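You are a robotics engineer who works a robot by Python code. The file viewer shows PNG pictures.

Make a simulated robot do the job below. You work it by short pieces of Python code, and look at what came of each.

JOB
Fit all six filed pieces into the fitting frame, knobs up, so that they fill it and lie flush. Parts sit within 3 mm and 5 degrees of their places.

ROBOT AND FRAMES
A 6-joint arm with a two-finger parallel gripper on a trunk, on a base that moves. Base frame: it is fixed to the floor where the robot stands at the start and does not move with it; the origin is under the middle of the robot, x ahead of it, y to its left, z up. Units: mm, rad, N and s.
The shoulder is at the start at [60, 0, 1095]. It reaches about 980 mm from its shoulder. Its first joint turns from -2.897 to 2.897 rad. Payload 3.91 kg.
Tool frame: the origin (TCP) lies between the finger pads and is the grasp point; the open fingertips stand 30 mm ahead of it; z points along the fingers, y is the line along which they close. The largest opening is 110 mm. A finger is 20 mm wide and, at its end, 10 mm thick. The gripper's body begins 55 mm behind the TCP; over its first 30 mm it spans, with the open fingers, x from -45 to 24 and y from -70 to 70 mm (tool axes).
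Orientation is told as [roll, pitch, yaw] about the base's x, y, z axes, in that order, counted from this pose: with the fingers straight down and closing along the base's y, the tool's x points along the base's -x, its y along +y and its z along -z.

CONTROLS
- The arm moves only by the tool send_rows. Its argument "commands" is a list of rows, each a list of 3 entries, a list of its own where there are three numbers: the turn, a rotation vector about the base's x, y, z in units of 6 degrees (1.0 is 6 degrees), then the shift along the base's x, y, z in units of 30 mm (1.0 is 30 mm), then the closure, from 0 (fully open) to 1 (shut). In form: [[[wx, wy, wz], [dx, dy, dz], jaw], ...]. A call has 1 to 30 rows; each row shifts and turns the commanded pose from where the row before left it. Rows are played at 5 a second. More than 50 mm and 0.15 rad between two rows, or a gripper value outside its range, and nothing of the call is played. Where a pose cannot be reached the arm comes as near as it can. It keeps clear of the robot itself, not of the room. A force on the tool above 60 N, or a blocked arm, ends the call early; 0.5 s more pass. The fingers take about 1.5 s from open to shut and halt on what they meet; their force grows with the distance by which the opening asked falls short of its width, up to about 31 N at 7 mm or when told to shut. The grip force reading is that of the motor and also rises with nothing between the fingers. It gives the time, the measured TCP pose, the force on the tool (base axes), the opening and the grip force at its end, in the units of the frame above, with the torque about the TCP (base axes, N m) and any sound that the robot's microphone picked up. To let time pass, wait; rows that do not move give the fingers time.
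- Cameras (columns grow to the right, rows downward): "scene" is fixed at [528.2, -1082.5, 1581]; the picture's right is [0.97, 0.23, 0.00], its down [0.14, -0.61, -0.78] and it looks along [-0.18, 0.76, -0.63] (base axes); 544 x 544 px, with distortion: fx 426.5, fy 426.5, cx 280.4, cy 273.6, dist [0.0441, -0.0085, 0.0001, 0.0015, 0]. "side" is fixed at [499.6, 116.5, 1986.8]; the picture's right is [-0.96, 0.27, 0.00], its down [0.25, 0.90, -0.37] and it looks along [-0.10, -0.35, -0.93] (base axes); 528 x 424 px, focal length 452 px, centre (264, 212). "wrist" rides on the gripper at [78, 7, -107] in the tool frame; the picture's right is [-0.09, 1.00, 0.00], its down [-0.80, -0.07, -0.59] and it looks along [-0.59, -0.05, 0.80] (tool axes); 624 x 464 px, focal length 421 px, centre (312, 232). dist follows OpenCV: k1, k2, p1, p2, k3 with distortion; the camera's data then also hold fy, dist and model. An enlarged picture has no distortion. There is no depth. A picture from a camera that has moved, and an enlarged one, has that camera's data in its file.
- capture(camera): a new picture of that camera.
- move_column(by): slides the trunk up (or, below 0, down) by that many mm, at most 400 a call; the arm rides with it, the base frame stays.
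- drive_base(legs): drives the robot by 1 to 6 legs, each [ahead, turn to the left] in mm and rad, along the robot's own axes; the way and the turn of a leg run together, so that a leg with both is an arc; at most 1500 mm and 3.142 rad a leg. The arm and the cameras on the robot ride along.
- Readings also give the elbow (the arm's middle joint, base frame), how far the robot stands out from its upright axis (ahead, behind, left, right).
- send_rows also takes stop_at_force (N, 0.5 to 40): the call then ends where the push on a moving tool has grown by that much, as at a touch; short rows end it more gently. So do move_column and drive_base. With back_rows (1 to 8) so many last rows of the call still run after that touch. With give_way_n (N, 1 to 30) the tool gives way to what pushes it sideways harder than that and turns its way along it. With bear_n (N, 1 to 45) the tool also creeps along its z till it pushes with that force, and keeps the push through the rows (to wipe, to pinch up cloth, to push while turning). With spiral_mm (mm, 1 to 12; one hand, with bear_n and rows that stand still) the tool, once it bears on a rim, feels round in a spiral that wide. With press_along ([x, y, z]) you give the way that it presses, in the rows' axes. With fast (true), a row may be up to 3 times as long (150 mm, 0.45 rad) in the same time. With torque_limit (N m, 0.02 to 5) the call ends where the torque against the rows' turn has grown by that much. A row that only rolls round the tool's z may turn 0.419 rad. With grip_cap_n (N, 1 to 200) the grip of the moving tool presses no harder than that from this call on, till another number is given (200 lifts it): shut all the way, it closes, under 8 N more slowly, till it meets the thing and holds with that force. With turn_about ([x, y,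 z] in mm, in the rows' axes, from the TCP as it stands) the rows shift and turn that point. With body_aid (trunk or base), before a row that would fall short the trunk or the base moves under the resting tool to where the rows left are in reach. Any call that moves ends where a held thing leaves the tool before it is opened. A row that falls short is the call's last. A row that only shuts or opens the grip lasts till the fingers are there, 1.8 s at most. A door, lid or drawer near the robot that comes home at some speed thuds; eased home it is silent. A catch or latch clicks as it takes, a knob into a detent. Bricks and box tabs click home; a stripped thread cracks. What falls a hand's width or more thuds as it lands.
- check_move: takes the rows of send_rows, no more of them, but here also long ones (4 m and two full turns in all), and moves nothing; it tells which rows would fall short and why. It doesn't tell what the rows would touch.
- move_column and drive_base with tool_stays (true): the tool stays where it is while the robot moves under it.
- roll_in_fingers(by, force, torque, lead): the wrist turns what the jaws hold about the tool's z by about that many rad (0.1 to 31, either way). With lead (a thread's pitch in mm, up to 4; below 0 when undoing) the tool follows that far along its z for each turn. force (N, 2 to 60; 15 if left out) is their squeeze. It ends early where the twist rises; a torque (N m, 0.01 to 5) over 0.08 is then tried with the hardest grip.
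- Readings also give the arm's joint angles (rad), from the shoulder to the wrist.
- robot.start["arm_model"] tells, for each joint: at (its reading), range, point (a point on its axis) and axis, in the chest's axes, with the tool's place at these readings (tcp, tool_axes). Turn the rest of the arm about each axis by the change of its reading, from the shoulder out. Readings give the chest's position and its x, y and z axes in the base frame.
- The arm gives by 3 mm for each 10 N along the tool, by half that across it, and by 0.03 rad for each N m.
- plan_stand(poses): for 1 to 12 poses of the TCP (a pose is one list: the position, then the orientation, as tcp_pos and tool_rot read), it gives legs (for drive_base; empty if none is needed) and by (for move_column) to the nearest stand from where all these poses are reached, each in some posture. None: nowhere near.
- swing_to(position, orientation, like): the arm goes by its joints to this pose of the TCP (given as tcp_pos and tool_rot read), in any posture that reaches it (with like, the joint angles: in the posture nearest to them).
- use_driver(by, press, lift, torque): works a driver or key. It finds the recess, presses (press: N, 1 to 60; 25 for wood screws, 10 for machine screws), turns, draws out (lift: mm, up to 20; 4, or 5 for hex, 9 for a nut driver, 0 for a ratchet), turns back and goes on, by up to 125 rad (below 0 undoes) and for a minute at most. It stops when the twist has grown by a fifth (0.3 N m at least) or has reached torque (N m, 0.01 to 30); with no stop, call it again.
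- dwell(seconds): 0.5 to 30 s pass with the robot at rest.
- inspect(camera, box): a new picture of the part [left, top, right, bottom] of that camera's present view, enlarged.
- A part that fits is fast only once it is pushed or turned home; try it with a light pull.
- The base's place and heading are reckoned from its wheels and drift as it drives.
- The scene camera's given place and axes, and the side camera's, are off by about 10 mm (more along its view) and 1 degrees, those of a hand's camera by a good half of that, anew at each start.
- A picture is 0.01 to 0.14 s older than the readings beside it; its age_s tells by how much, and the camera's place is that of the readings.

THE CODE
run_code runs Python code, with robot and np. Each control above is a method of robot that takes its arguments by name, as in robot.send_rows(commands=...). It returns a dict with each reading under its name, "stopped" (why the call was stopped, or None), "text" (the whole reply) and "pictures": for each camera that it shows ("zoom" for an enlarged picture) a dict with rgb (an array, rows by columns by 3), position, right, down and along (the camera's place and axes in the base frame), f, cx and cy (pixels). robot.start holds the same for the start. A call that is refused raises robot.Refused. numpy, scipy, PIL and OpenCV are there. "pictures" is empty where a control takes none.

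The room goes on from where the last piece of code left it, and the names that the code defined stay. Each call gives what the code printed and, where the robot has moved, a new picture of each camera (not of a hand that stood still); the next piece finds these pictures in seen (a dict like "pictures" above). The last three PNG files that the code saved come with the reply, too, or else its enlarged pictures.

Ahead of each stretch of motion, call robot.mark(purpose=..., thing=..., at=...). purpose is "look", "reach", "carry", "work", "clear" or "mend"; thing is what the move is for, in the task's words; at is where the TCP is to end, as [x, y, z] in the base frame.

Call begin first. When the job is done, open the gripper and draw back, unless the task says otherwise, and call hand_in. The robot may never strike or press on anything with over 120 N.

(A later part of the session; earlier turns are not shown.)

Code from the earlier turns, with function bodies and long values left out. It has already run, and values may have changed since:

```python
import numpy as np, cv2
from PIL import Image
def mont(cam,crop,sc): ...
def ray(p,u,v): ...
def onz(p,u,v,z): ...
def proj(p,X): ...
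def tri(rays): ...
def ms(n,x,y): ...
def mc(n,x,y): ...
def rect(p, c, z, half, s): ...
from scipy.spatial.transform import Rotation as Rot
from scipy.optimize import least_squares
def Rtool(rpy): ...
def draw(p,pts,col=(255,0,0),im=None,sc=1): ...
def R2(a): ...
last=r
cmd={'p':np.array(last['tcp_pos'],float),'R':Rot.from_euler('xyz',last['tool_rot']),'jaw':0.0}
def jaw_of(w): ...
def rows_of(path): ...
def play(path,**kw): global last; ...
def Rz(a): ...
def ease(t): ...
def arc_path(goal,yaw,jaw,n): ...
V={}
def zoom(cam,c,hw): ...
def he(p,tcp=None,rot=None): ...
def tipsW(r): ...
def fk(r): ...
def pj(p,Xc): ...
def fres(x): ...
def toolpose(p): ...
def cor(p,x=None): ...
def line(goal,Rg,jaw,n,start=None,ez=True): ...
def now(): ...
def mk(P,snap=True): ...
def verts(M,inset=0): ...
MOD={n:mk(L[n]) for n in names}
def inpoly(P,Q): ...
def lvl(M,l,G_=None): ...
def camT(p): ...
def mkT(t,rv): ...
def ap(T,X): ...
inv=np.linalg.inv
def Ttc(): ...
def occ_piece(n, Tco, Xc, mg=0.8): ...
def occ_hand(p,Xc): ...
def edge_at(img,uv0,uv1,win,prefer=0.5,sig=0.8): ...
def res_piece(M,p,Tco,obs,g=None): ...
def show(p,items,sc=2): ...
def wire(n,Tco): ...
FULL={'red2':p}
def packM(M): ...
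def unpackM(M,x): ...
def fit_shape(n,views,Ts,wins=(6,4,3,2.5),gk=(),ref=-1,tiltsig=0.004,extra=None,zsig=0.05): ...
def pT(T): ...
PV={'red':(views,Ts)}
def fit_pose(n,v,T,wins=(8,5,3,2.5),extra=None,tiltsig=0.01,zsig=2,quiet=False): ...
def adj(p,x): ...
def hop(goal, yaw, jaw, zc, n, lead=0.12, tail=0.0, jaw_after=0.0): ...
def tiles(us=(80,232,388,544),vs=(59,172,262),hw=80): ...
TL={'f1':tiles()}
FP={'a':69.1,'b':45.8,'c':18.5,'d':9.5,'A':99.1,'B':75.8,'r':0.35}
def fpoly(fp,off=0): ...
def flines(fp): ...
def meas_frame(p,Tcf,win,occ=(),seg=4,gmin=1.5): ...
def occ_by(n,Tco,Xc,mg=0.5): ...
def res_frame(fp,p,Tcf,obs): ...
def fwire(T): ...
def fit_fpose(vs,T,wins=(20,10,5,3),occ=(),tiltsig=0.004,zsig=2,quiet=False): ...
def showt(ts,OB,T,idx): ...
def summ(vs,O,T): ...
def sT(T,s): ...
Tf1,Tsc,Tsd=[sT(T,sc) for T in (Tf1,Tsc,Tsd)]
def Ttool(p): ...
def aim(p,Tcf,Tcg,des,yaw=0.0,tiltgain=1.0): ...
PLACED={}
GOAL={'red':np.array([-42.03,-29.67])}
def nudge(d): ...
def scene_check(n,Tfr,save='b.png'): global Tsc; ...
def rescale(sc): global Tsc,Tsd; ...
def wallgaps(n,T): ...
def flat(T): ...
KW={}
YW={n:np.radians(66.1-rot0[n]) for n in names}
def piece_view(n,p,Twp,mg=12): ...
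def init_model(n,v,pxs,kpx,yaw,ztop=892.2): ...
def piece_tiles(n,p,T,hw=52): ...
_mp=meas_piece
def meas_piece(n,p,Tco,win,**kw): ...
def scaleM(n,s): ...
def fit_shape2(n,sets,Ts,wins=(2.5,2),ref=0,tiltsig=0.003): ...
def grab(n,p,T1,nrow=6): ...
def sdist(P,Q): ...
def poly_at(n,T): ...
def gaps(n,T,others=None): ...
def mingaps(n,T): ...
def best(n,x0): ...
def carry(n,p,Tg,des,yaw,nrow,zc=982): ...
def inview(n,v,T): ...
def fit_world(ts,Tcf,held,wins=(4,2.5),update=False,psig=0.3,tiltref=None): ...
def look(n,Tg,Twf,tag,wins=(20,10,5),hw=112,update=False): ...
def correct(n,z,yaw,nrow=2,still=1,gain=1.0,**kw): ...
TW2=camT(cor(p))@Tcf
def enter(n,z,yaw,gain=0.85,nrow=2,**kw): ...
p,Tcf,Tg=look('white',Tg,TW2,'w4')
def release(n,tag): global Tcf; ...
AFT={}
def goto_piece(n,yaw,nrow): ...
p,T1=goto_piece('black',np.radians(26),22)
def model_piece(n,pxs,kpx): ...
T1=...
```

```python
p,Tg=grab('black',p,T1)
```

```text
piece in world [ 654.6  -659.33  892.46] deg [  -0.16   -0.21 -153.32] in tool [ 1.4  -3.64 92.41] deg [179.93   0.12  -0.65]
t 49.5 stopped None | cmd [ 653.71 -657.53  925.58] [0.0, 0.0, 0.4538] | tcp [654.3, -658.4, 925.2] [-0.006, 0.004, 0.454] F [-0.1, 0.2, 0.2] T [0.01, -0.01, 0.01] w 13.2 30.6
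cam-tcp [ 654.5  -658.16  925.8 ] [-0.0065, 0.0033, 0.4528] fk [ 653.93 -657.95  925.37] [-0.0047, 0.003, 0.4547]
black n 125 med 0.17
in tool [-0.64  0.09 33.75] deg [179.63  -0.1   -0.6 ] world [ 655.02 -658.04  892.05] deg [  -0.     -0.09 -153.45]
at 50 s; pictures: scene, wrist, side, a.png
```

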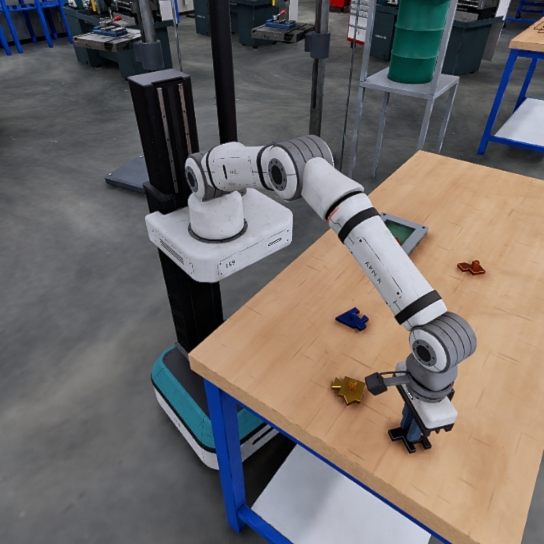

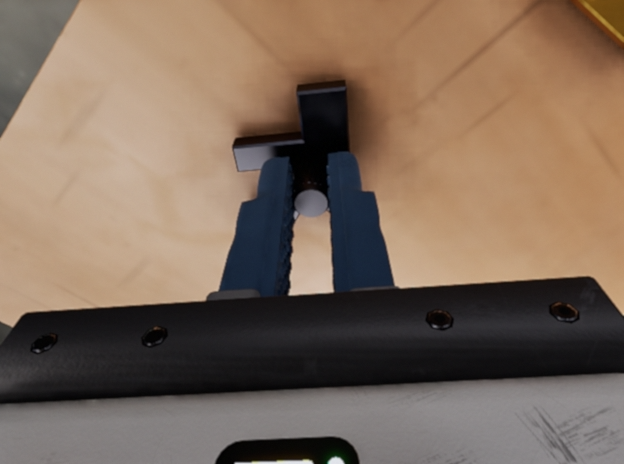

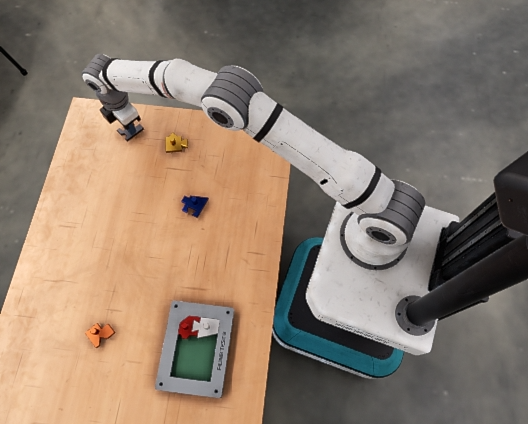

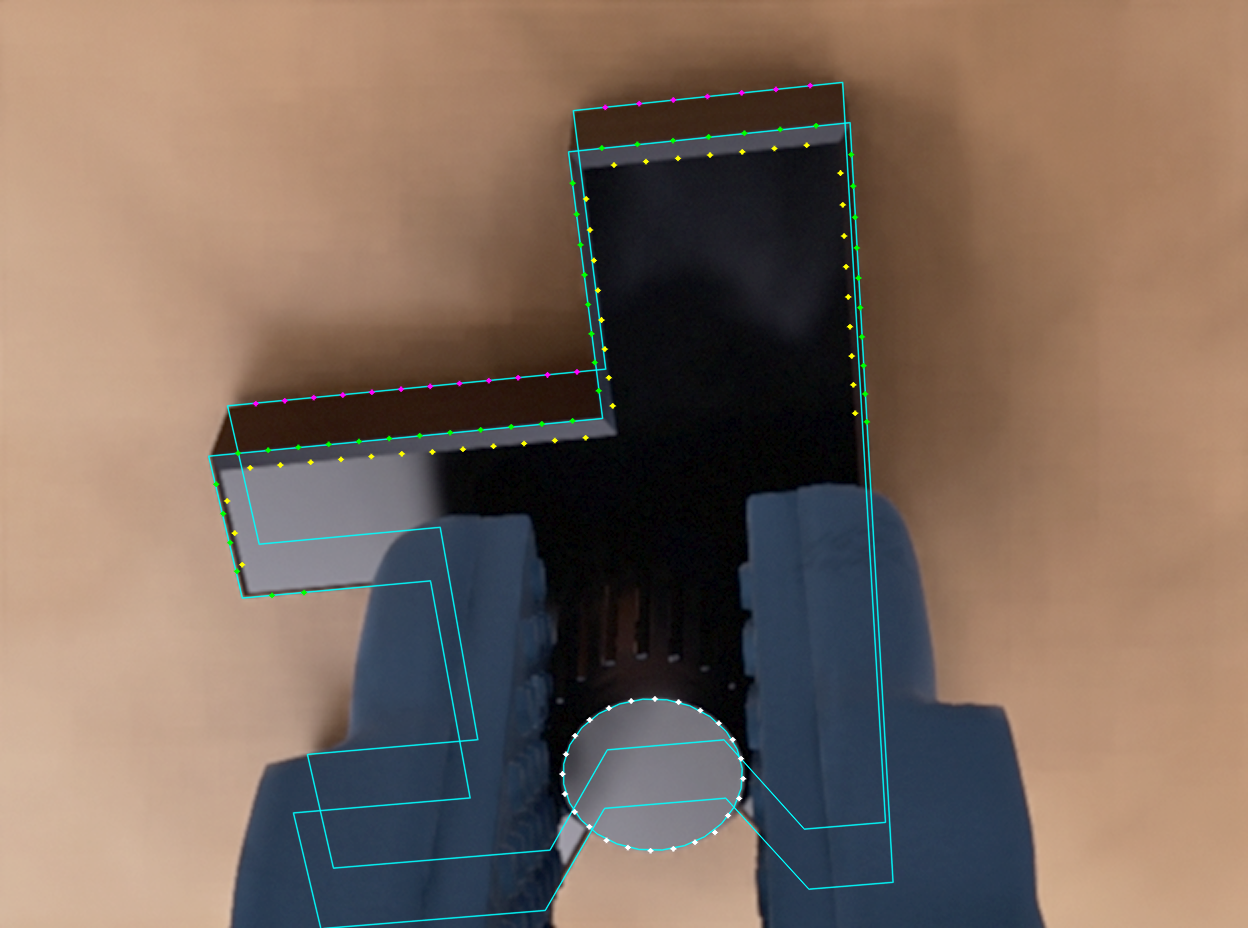

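```python
GOAL['black']=np.array([1.2,-29.48]);print(mingaps('black',mkT([*GOAL['black'],0],[0,0,0])))
r=carry('black',p,Tg,[GOAL['black'][0]+0.8,GOAL['black'][1]-0.5,14.5],0,28)
p,Tcf,Tg=look('black',Tg,TW2,'k1',wins=(30,20,10,5))
v=scene_check('black',inv(Tcf)@Tg)
```

```text
{'frame': 0.35, 'red': 0.35, 'white': 0.41}
every row is in reach [  26.   -114.45]
t 55.5 stopped None | cmd [647.8  -47.   948.36] [-0.0031, 0.0019, -1.9975] | tcp [648.0, -45.5, 947.1] [-0.006, 0.002, -1.996] F [0.2, -0.7, -1.3] T [0.0, 0.0, -0.04] w 13.1 31.2
cam-tcp [648.73 -46.17 948.29] [-0.0108, -0.0001, -1.9967] fk [647.49 -47.17 946.88] [-0.0069, 0.0033, -1.9971]
world fit 190 0.1 {'red': (17, [-42.4, -29.91], -0.08), 'white': (8, [-47.79, 18.26], 0.0)}
in tool [-0.72  0.11 33.79] deg [179.63  -0.04  -0.67]
frame in world [619.19 -44.04 901.17] deg [-0.11 -0.05 66.12]
IN FRAME [  9.31 -27.63  13.28] deg [0.36 0.09 0.15] bottom [  9.3  -27.58   4.08] {'frame': 2.18, 'red': 3.14, 'white': 4.14}
mean F None q [-0.86, 0.578, 0.0, 1.857, 0.01, 0.71, 2.199]
at 56 s; pictures: scene, wrist, side, a.png, b.png
```

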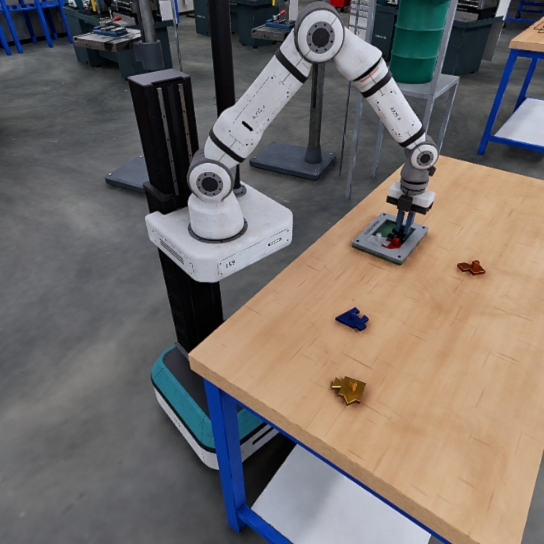

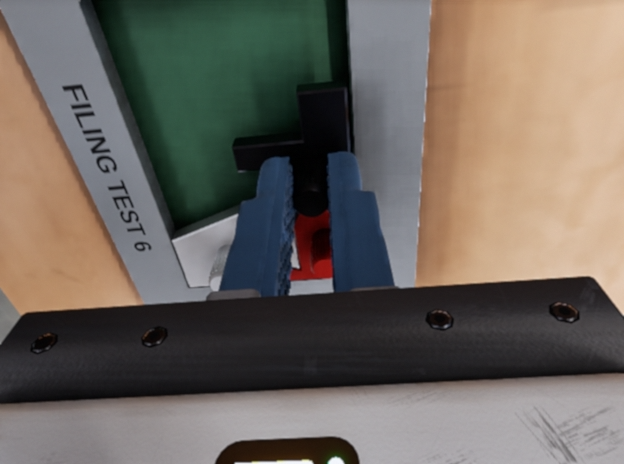

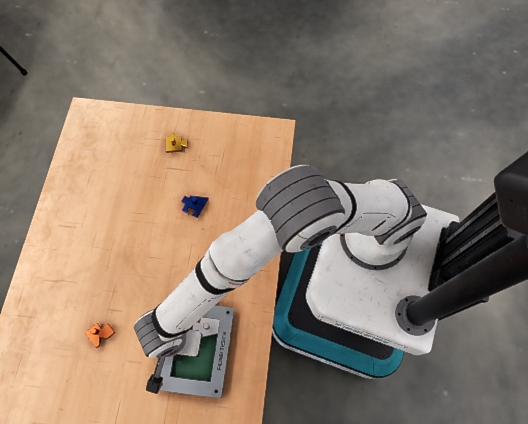

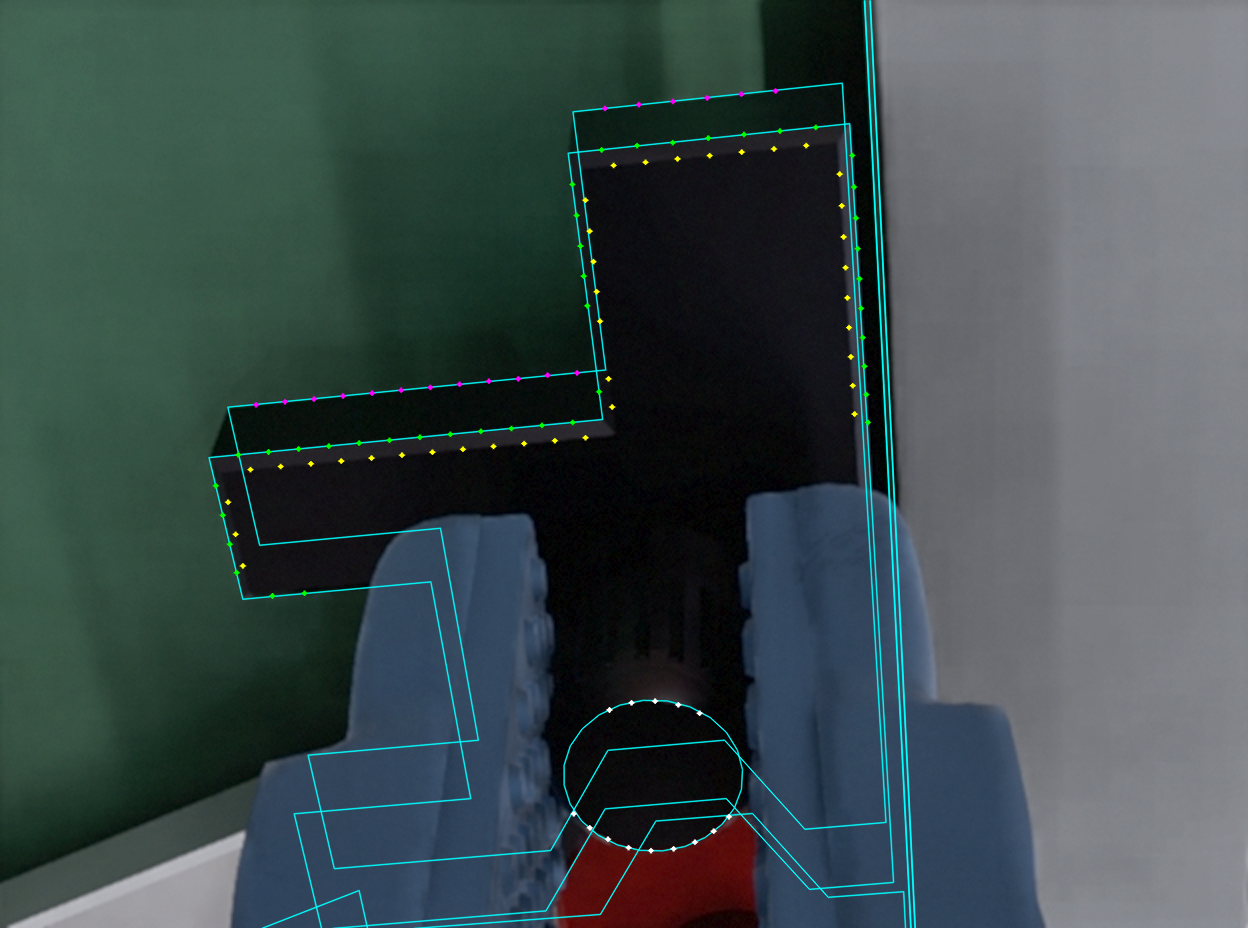

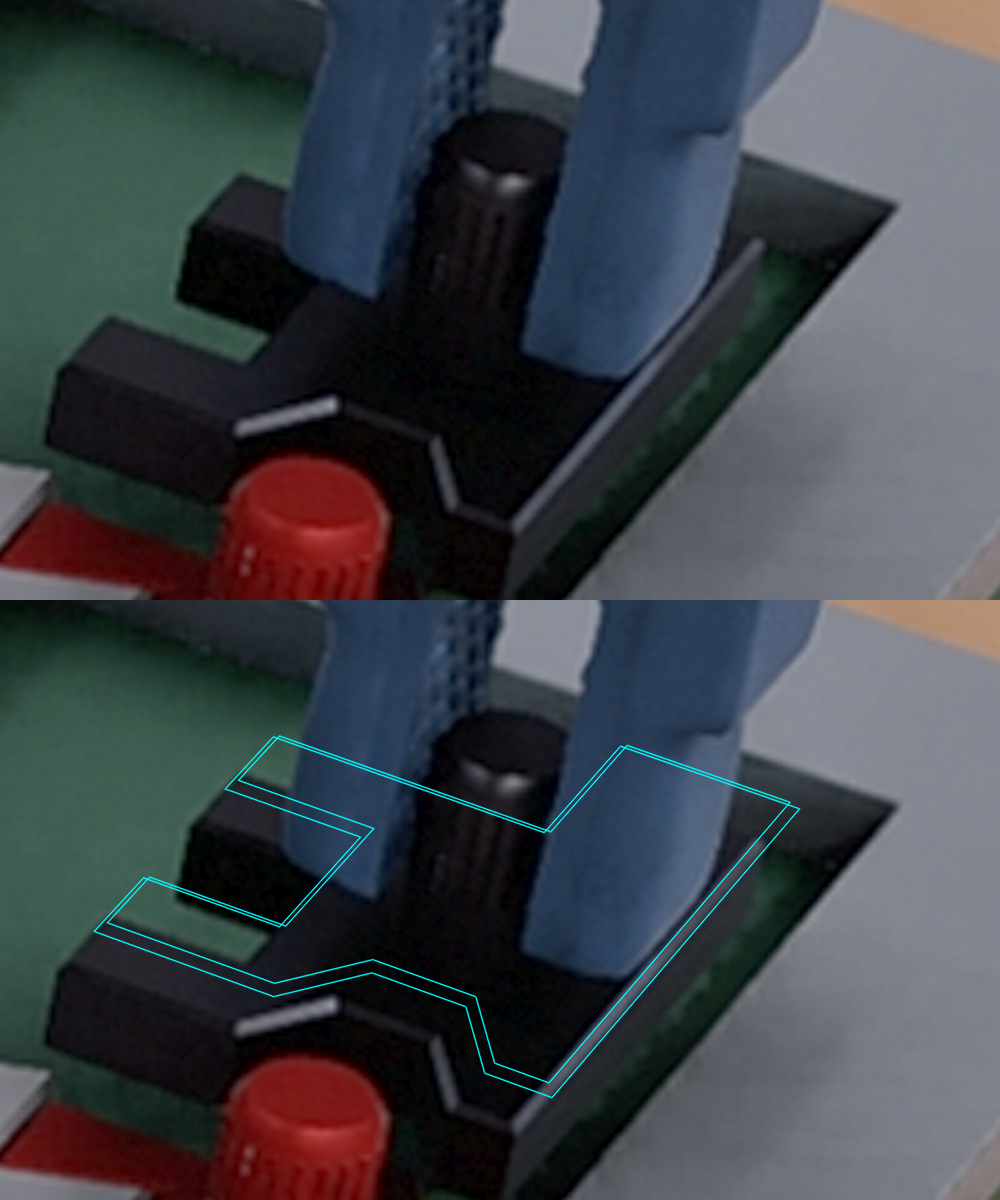

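```python
def fit_fpose(vs,T,wins=(20,10,5,3),occ=(),tiltsig=0.004,zsig=2,quiet=False):
    T0=T.copy()
    for win in wins:
        OB=[meas_frame(q,T,win,occ) for q in vs]
        def f(x):
            TT=T@mkT(x[:3],x[3:]/80)
            return np.concatenate([res_frame(FP,q,TT,o)/max(0.5,win/5) for q,o in zip(vs,OB)]+[(TT[:3,2]-T0[:3,2])/tiltsig,[(inv(TT)[2,3]-inv(T0)[2,3])/zsig],(inv(T0)@TT)[:3,3]/2])
        s=least_squares(f,np.zeros(6),loss='soft_l1' if win>3 else 'cauchy',f_scale=1.5);T=T@mkT(s.x[:3],s.x[3:]/80)
    rr=np.concatenate([res_frame(FP,q,T,o) for q,o in zip(vs,OB)])
    if not quiet: print('frame n',len(rr),'med',np.median(np.abs(rr)).round(2))
    return T,OB
def scene_fit(n,Tfr,wins=(4,2,1.5)):
    v=zoom('scene',(390,238),45);T=Tfr.copy();Tpt=inv(Ttc()@Tg);w=last['width']/2
    for win in wins:
        def ex(Xc):
            h=np.zeros(len(Xc),bool)
            for k,Q in PLACED.items():
                if k!=n: h|=occ_by(k,Tsc@Q,Xc)
            Ti=inv(Tsc@T@Tpt);X=ap(Ti,Xc);C=Ti[:3,3]
            for z in np.arange(-55,31.1,2):
                Q=X+(C-X)*((z-X[:,2])/(C[2]-X[:,2]))[:,None];h|=(np.abs(Q[:,0])<12)&(np.abs(Q[:,1])<w+(13 if z>9 else 18))
            return h|(ap(inv(Tsc),Xc)[:,2]<0.5)
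        o=_mp(n,v,Tsc@T,win,knob=False,levels=(1,2),extra=ex)
        mv=lambda x:mkT([x[0],x[1],0],[0,0,0])@T
        s=least_squares(lambda x:res_piece(MOD[n],v,Tsc@mv(x),o),[0,0],loss='cauchy',f_scale=0.5);T=mv(s.x)
    print('scene fit',len(o),np.median(np.abs(s.fun)).round(2),T[:3,3],'diff',T[:2,3]-Tfr[:2,3]);return T
p,Tcf,Tg=look('black',Tg,TW2,'k1',wins=(30,20,10,5))
scene_fit('black',inv(Tcf)@Tg);v=scene_check('black',inv(Tcf)@Tg)
```

```text
cam-tcp [648.73 -46.17 948.29] [-0.0108, -0.0001, -1.9967] fk [647.49 -47.17 946.88] [-0.0069, 0.0033, -1.9971]
world fit 272 0.1 {'red': (24, [-42.25, -29.81], 0.57), 'white': (77, [-47.89, 18.21], 0.15)}
in tool [-0.71  0.11 33.78] deg [179.63  -0.05  -0.67]
frame in world [622.65 -36.19 901.2 ] deg [-0.14 -0.05 66.12]
IN FRAME [  0.74 -27.66  13.24] deg [0.39 0.1  0.15] bottom [  0.72 -27.59   4.04] {'frame': 2.16, 'red': -1.26, 'white': -1.39}
mean F None q [-0.86, 0.578, 0.0, 1.857, 0.01, 0.71, 2.199]
scene fit 51 0.22 [  1.29 -27.51  13.24] diff [0.55 0.14]
at 56 s; pictures: a.png, b.png
```

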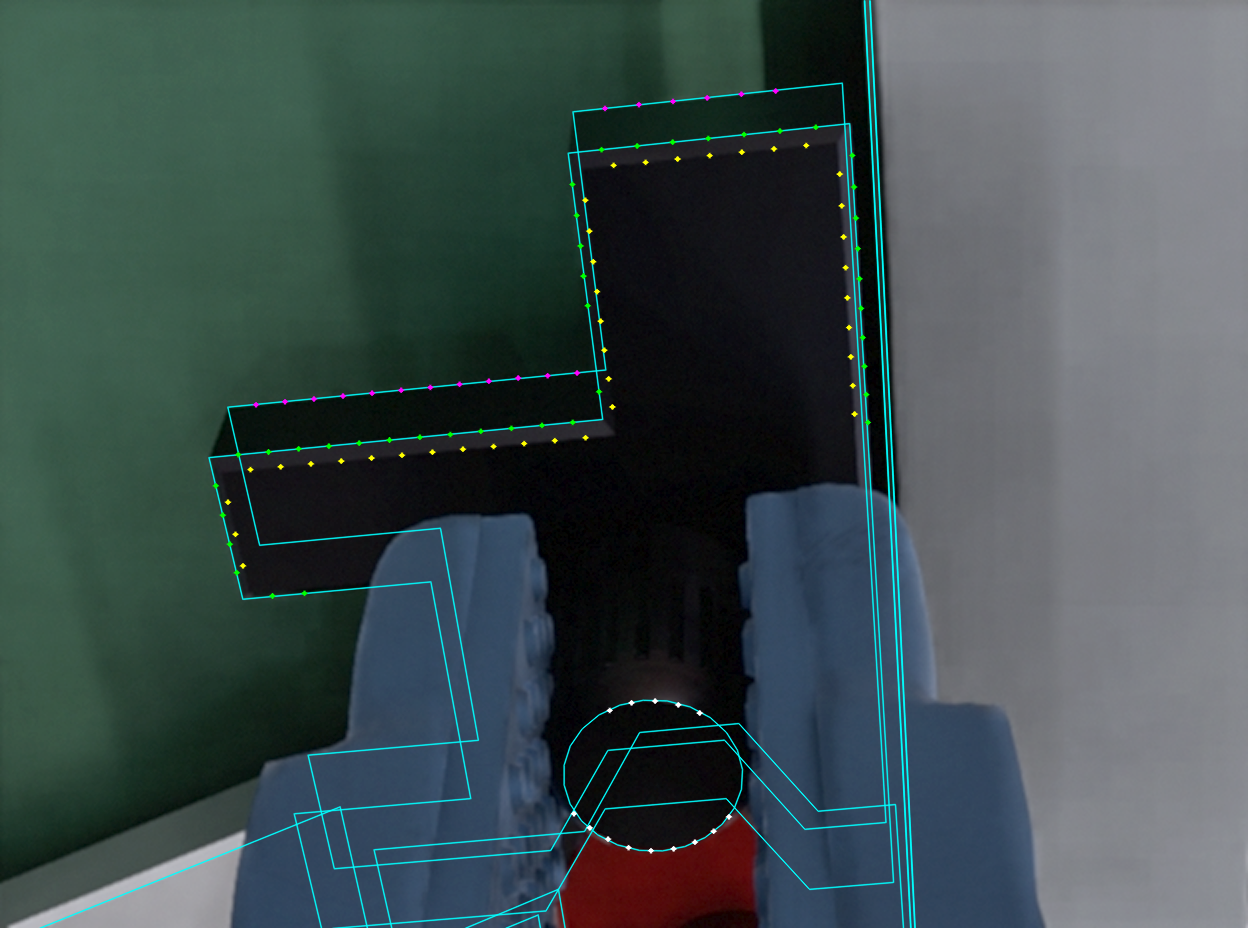

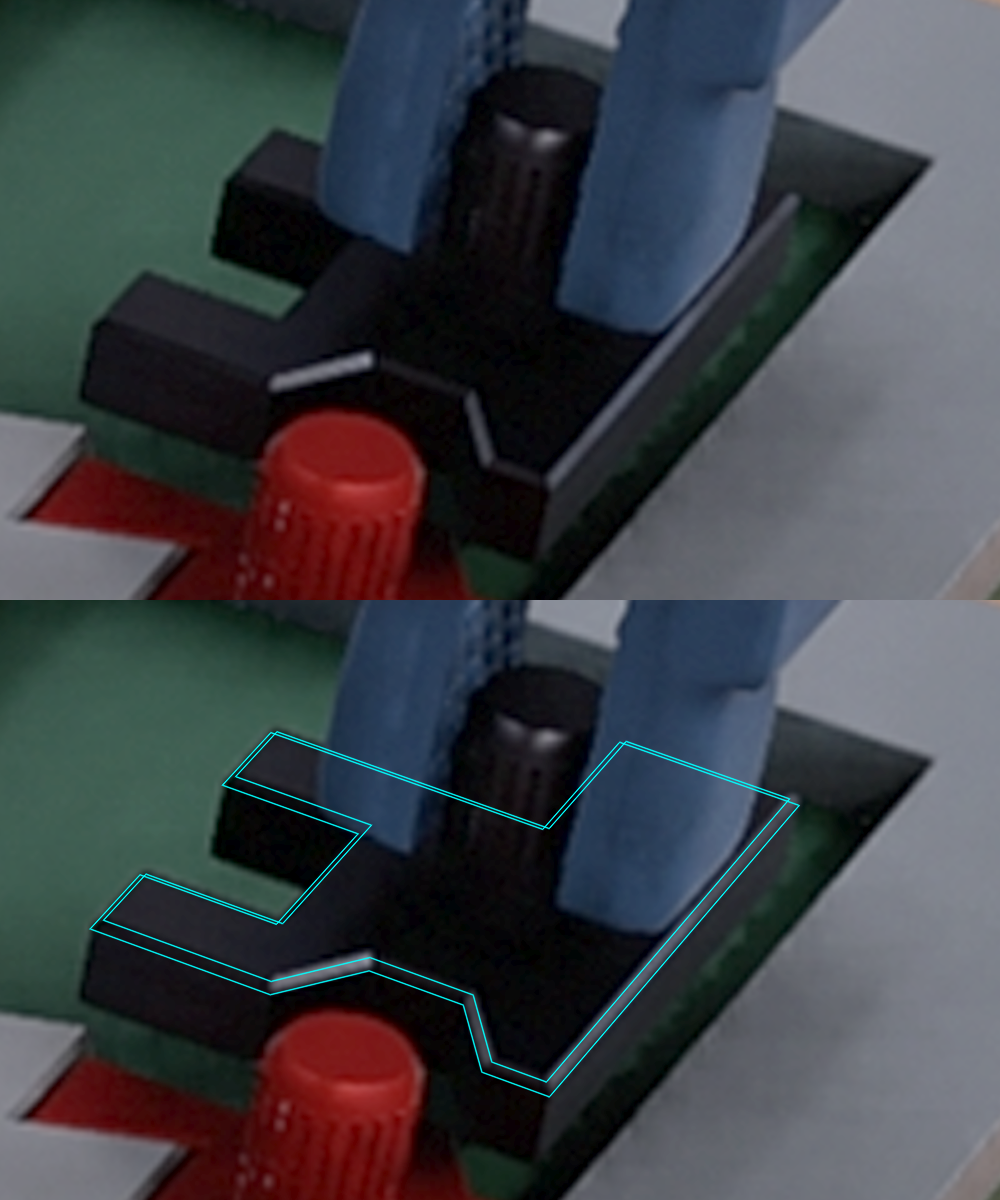

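```python
TW3=camT(cor(p))@Tcf
GOAL['black']=np.array([1.6,-29.1])
r=correct('black',10.3,np.radians(0.05))
p,Tcf,Tg=look('black',Tg,TW3,'k2');scene_fit('black',inv(Tcf)@Tg)
```

```text
delta [ 0.88 -1.51 -2.94] -0.1
t 56.2 stopped None | cmd [649.54 -46.8  945.41] [-0.0031, 0.0019, -1.9992] | tcp [650.2, -46.2, 945.8] [-0.008, 0.001, -1.996] F [0.0, 0.1, -2.0] T [-0.01, -0.02, -0.01] w 13.1 31.0
cam-tcp [651.23 -45.65 944.88] [-0.0091, 0.0013, -1.9957] fk [649.62 -46.72 945.12] [-0.007, 0.0033, -1.9971]
world fit 261 0.09 {'red': (24, [-42.22, -29.73], 0.69), 'white': (74, [-47.82, 18.24], 0.13)}
in tool [-0.71  0.11 33.76] deg [179.6   -0.05  -0.68]
frame in world [623.36 -36.   899.89] deg [-0.25 -0.16 66.17]
IN FRAME [  1.8  -29.23  11.1 ] deg [0.36 0.13 0.17] bottom [  1.78 -29.17   1.9 ] {'frame': 0.58, 'red': 0.73, 'white': 0.22}
mean F None q [-0.86, 0.585, 0.0, 1.85, 0.01, 0.71, 2.199]
scene fit 50 0.1 [  2.17 -29.04  11.1 ] diff [0.37 0.19]
at 56 s; pictures: scene, wrist, side, a.png
```

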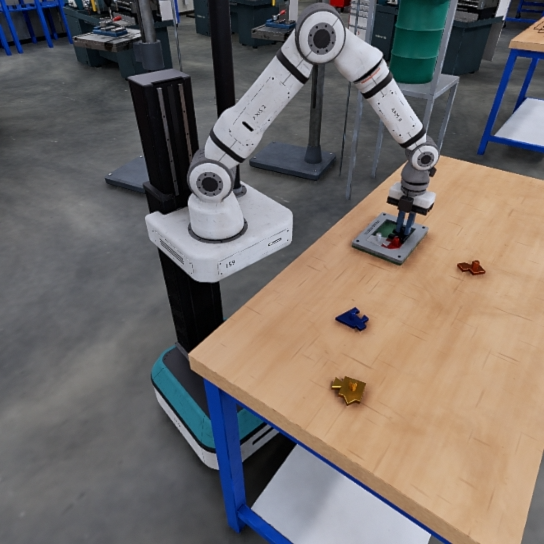

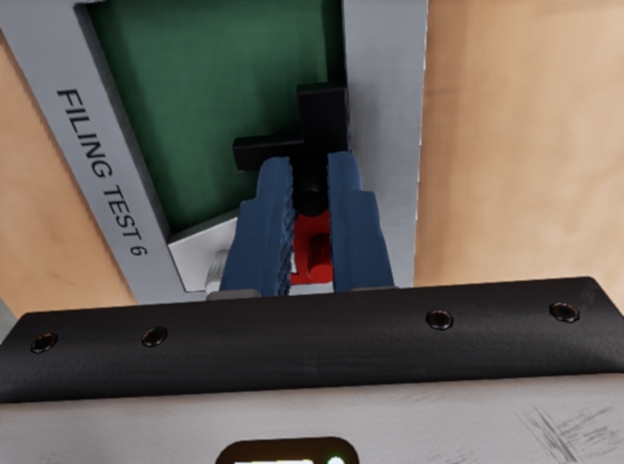

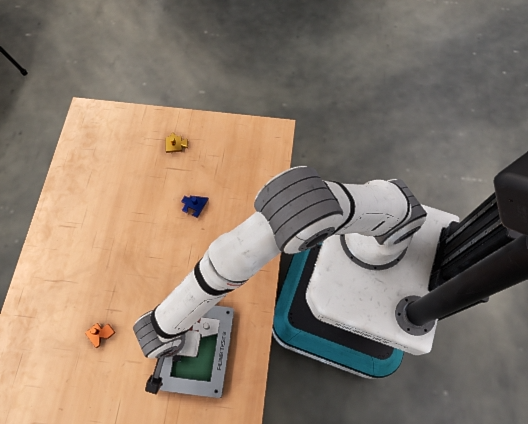

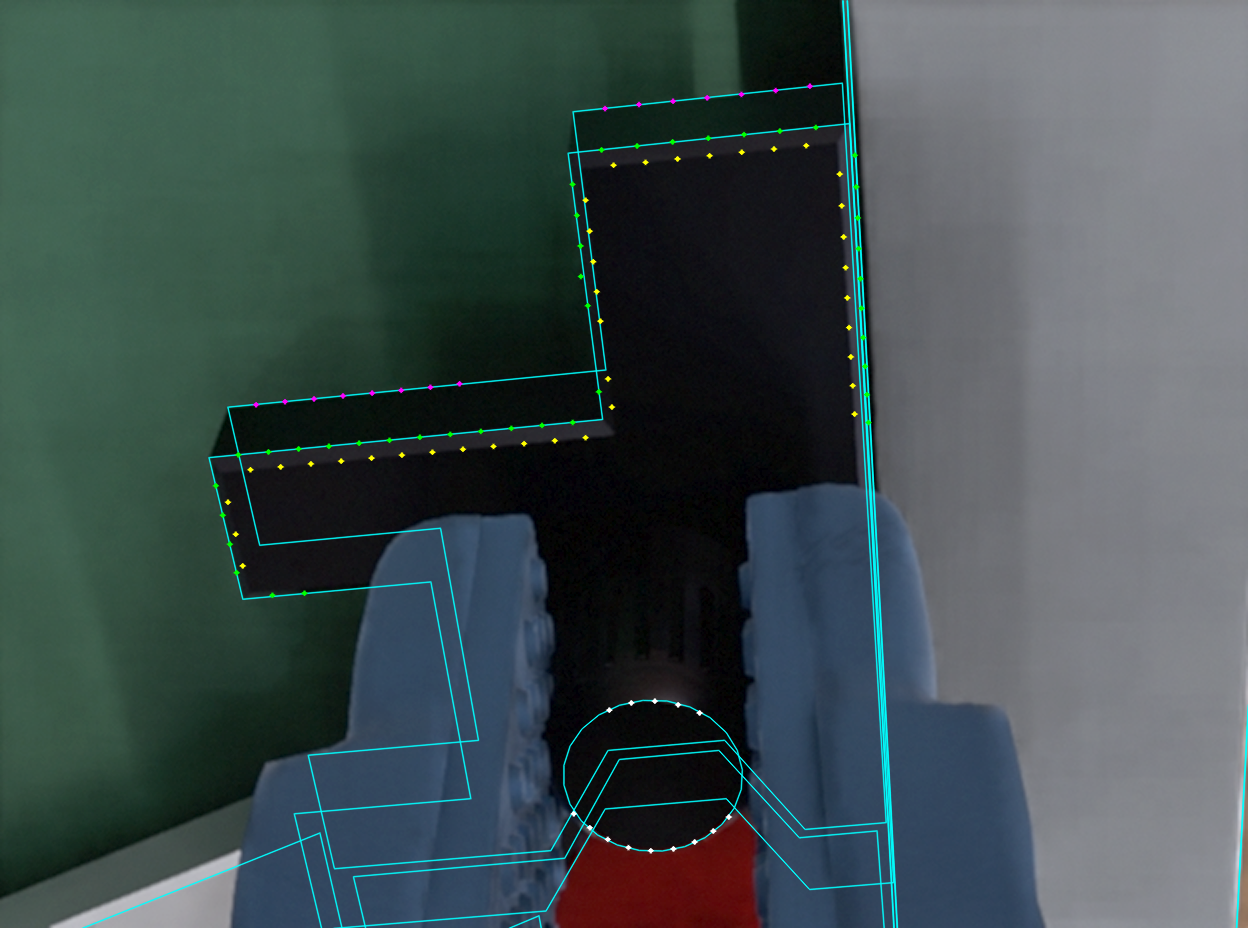

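```python
GOAL['black']=np.array([1.6,-29.45])
r=enter('black',2.5,np.radians(0.05),gain=1.0,nrow=3,stop_at_force=8)
p,Tcf,Tg=look('black',Tg,TW3,'k3');scene_fit('black',inv(Tcf)@Tg)
```

```text
delta [-0.18 -0.28 -8.6 ] -0.12
t 57.5 stopped None | cmd [649.72 -47.08 936.81] [-0.0031, 0.0019, -2.0013] | tcp [650.1, -46.0, 936.7] [-0.008, 0.001, -1.998] F [-0.4, 0.7, -1.8] T [0.04, 0.04, -0.01] w 13.1 30.9
cam-tcp [651.18 -47.24 935.96] [-0.0091, 0.0028, -1.9973] fk [649.21 -48.39 935.28] [-0.0084, 0.0021, -1.9982]
world fit 220 0.09 {'red': (17, [-42.23, -29.75], 0.53), 'white': (57, [-47.79, 18.14], 0.14)}
in tool [-0.73  0.11 33.84] deg [179.69   0.02  -0.65]
frame in world [623.12 -36.58 899.71] deg [-0.27 -0.22 66.11]
IN FRAME [  1.   -29.77   2.26] deg [0.48 0.03 0.09] bottom [  0.99 -29.7   -6.94] {'frame': 0.09, 'red': 0.05, 'white': 0.62}
mean F None q [-0.857, 0.602, 0.0, 1.854, 0.01, 0.691, 2.197]
numpy/_core/fromnumeric.py:3860: RuntimeWarning: Mean of empty slice.
  return _methods._mean(a, axis=axis, dtype=dtype,
numpy/_core/_methods.py:144: RuntimeWarning: invalid value encountered in scalar divide
  ret = ret.dtype.type(ret / rcount)
scene fit 0 nan [20055.71    -1.19     2.26] diff [20054.71    28.58]
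at 58 s; pictures: scene, wrist, side, a.png
```

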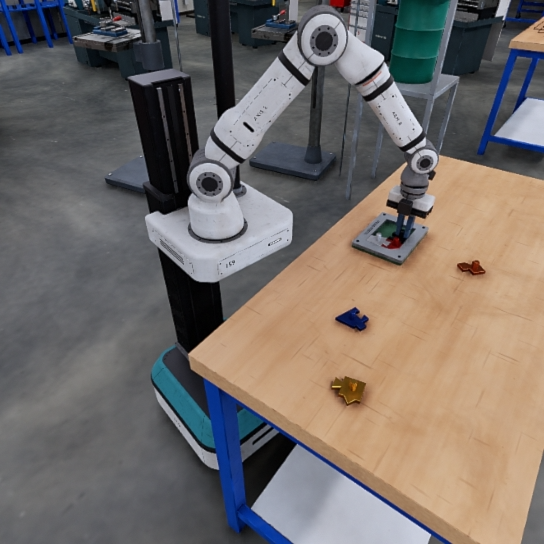

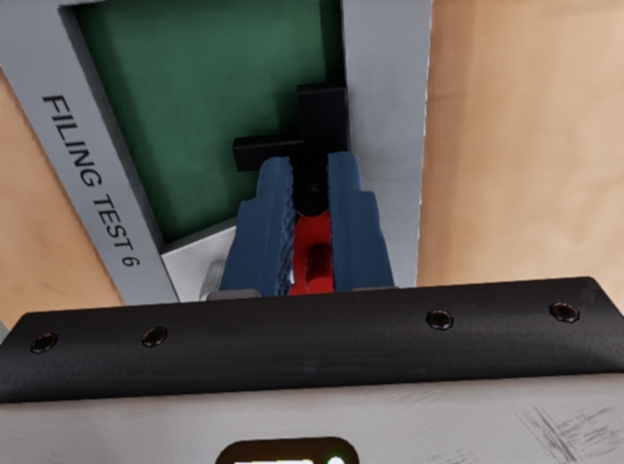

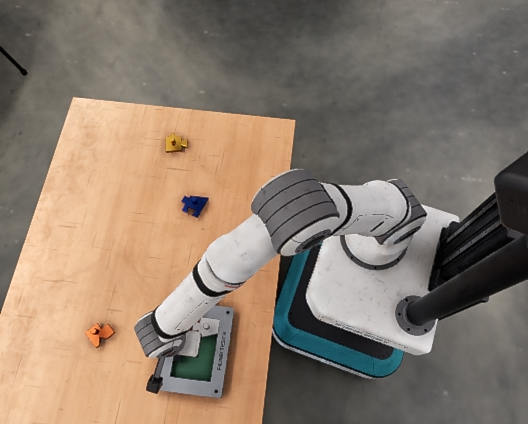

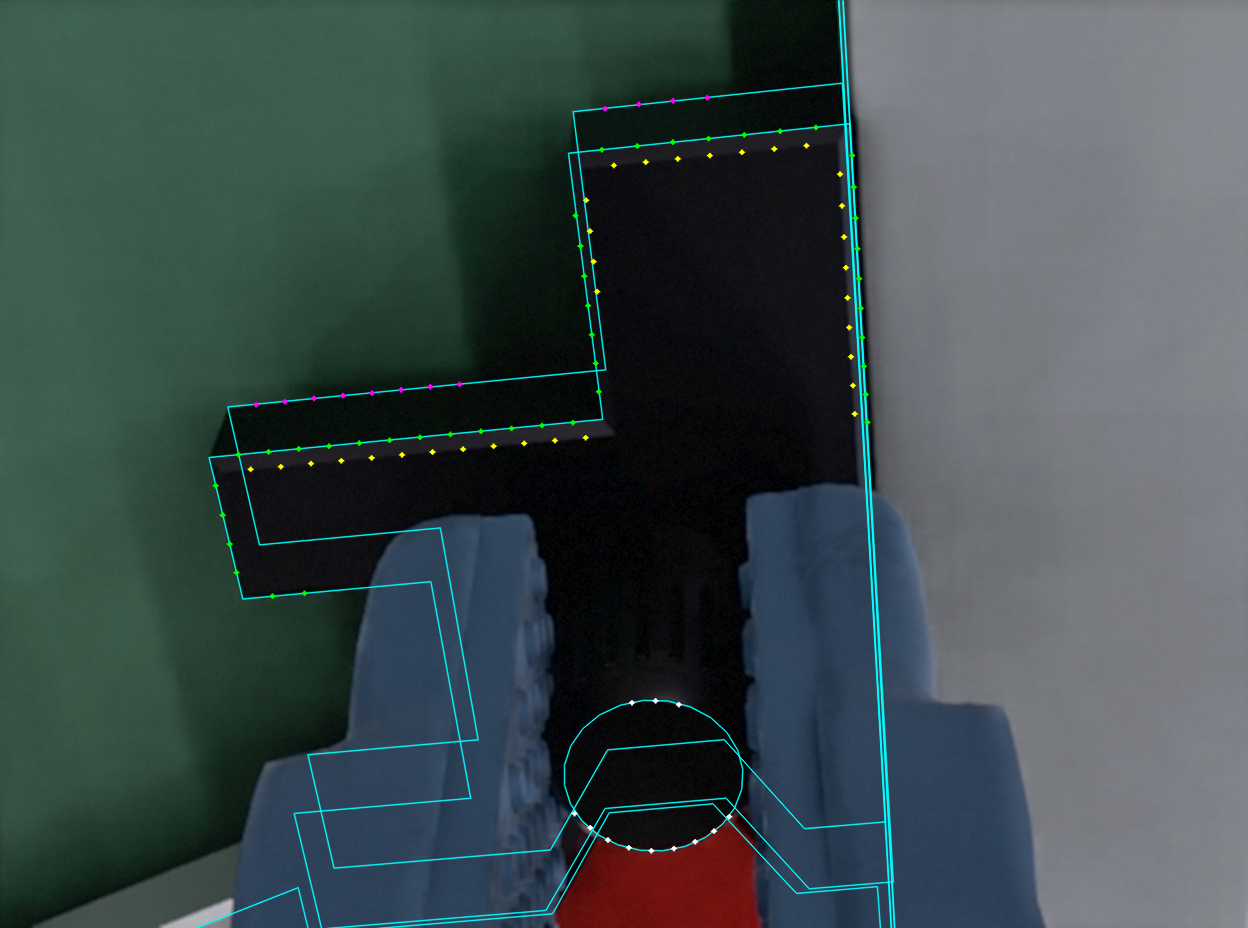

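```python
GOAL['black']=np.array([0.9,-29.7])
r=correct('black',-0.6,np.radians(0.05),nrow=1,still=2,stop_at_force=10)
p,Tcf,Tg=look('black',Tg,TW3,'k4');v=scene_check('black',inv(Tcf)@Tg)
```

```text
delta [-0.09 -0.   -2.86] -0.04
t 58.3 stopped None | cmd [649.68 -47.17 933.95] [-0.0031, 0.0019, -2.0021] | tcp [649.7, -46.4, 933.4] [-0.006, 0.002, -1.998] F [-0.2, -0.4, 0.0] T [-0.01, -0.04, -0.02] w 13.1 31.2
cam-tcp [650.06 -47.01 934.61] [-0.0095, 0.0022, -1.9965] fk [649.37 -47.3  933.23] [-0.0075, 0.0026, -1.9963]
world fit 213 0.07 {'red': (12, [-42.67, -29.74], -0.02), 'white': (51, [-48.33, 18.43], 0.14)}
in tool [-0.74  0.09 33.88] deg [179.75   0.02  -0.62]
frame in world [622.04 -36.22 900.98] deg [-0.22 -0.15 66.16]
IN FRAME [  0.79 -29.75  -0.37] deg [0.51 0.   0.07] bottom [  0.79 -29.67  -9.56] {'frame': 0.13, 'red': 0.39, 'white': 0.87}
mean F [-0.24, -0.12, -1.02] q [-0.859, 0.606, 0.0, 1.854, 0.01, 0.686, 2.197]
at 58 s; pictures: scene, wrist, side, a.png, b.png
```

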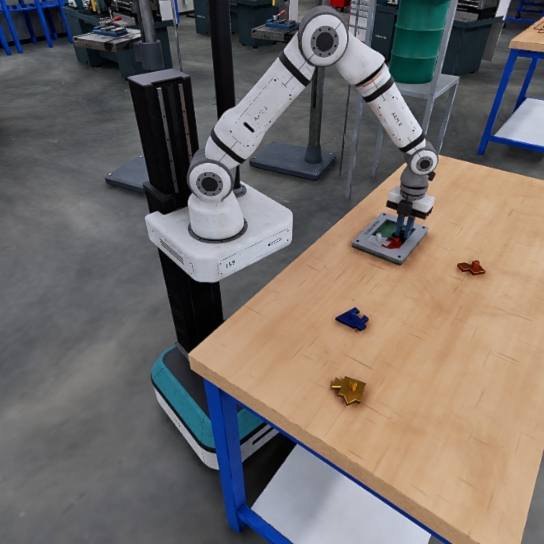

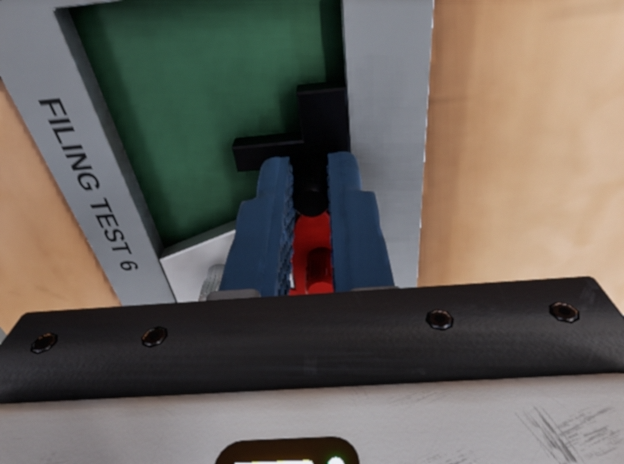

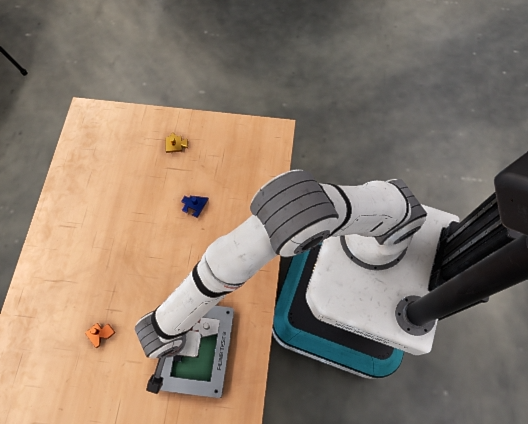

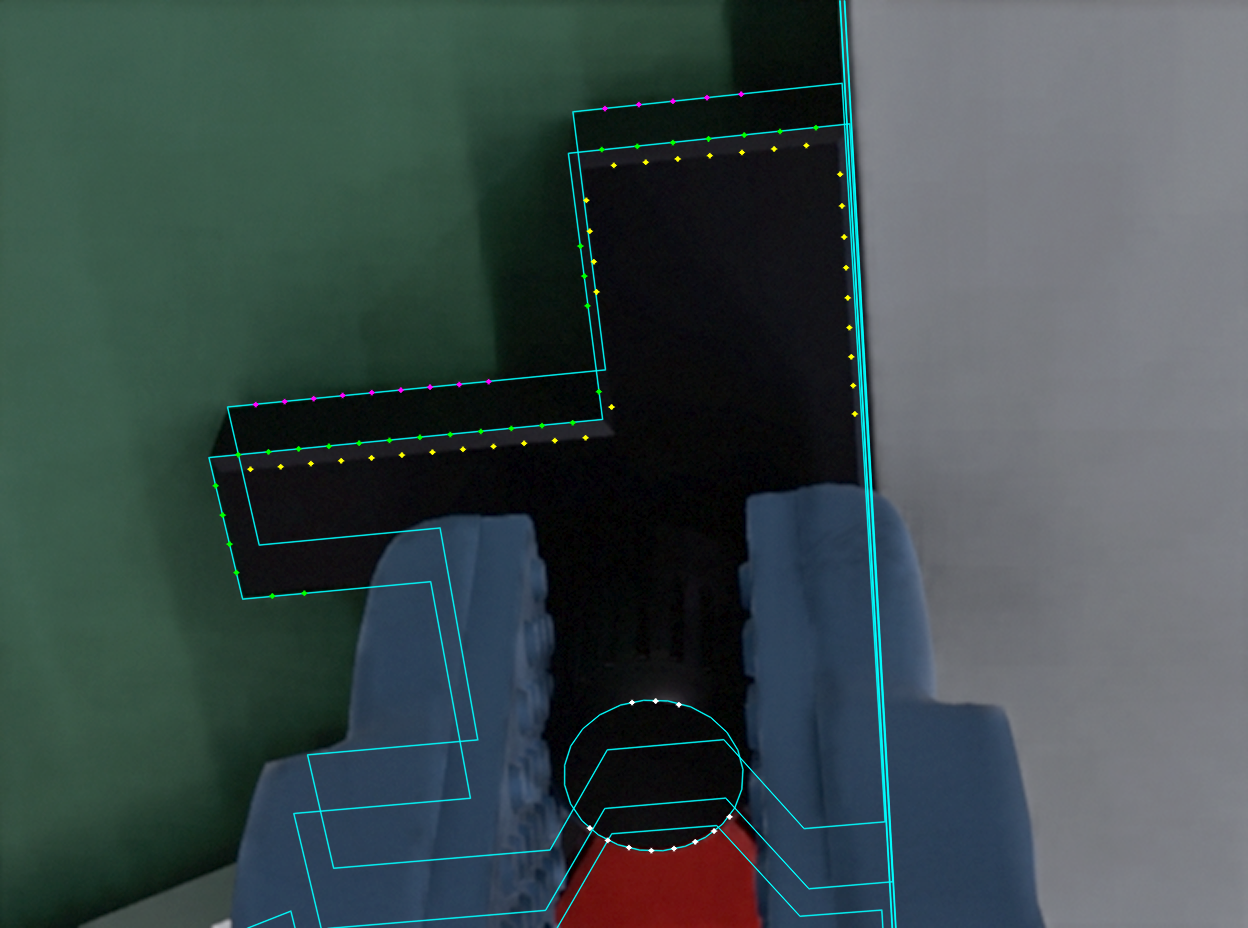

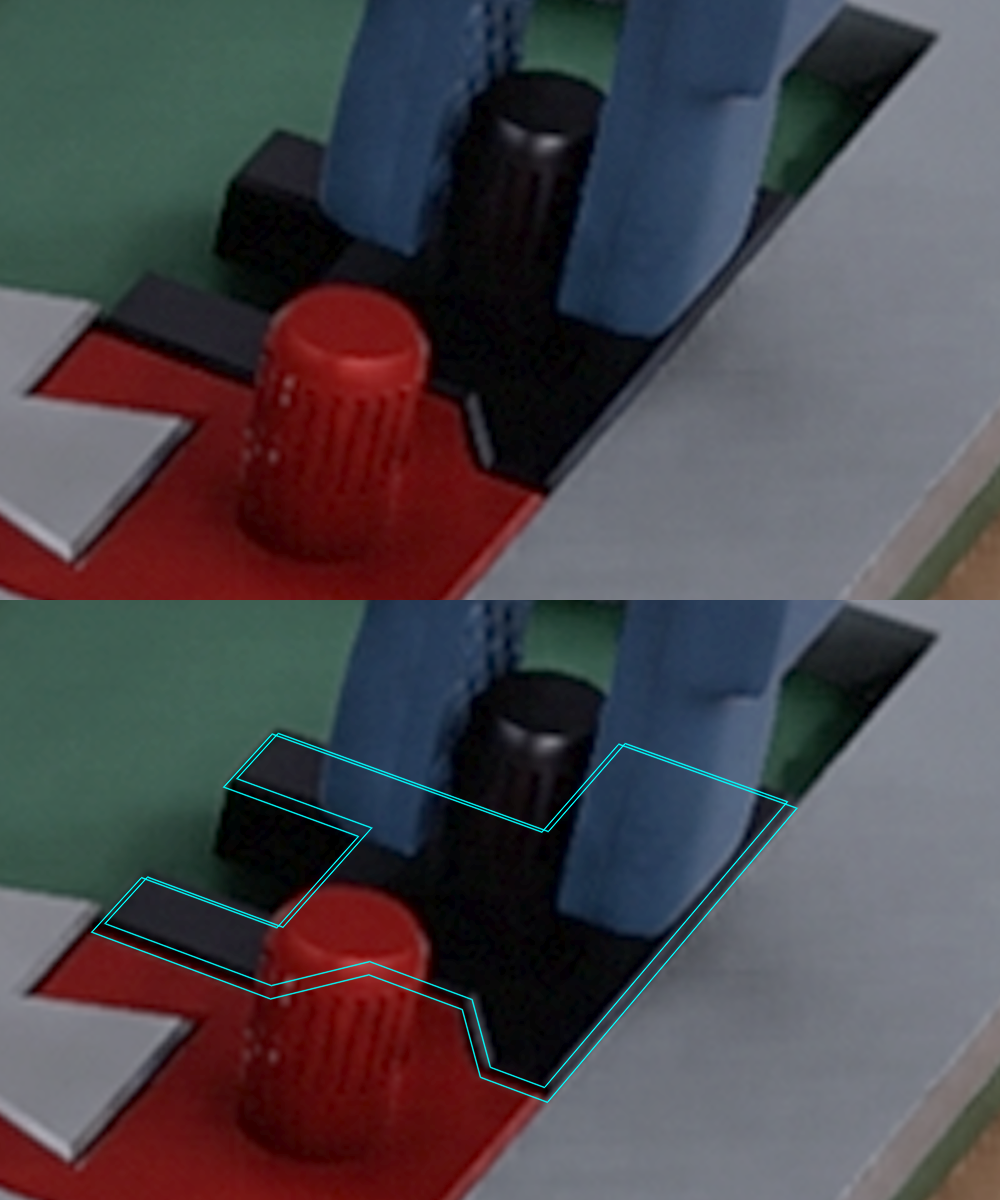

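```python
keep={k:v.copy() for k,v in PLACED.items()}
release('black','k5')
p,T1=goto_piece('orange',np.radians(-65),10)
```

```text
t 59.9 stopped None | cmd [649.68 -47.17 969.95] [-0.0031, 0.0019, -2.0021] | tcp [649.6, -48.0, 969.7] [-0.007, 0.004, -2.006] F [-0.1, 0.0, -0.4] T [-0.03, 0.01, -0.02] w 27.0 0.0
cam-tcp [650.5  -46.03 970.38] [-0.0081, 0.005, -2.006] fk [648.94 -47.25 968.69] [-0.0069, 0.0037, -2.0048]
world fit 325 0.16 {'red': (56, [-42.16, -29.89], 0.05), 'white': (59, [-47.8, 18.27], 0.09), 'black': (68, [0.57, -29.59], -0.23)}
[622.92 -35.35 901.62] deg [-0.23 -0.31 66.11]
every row is in reach
t 62.4 stopped None | cmd [ 832.58 -139.87  985.  ] [0.0, 0.0, -1.1345] | tcp [833.2, -140.2, 985.1] [-0.002, 0.0, -1.134] F [0.6, -0.5, -0.2] T [-0.03, -0.01, 0.02] w 43.7 0.1
cam-tcp [ 833.03 -139.11  985.72] [-0.004, 0.0015, -1.135] fk [ 832.28 -140.09  984.17] [-0.0023, 0.0011, -1.1355]
at 62 s; pictures: scene, wrist, side, a.png
```

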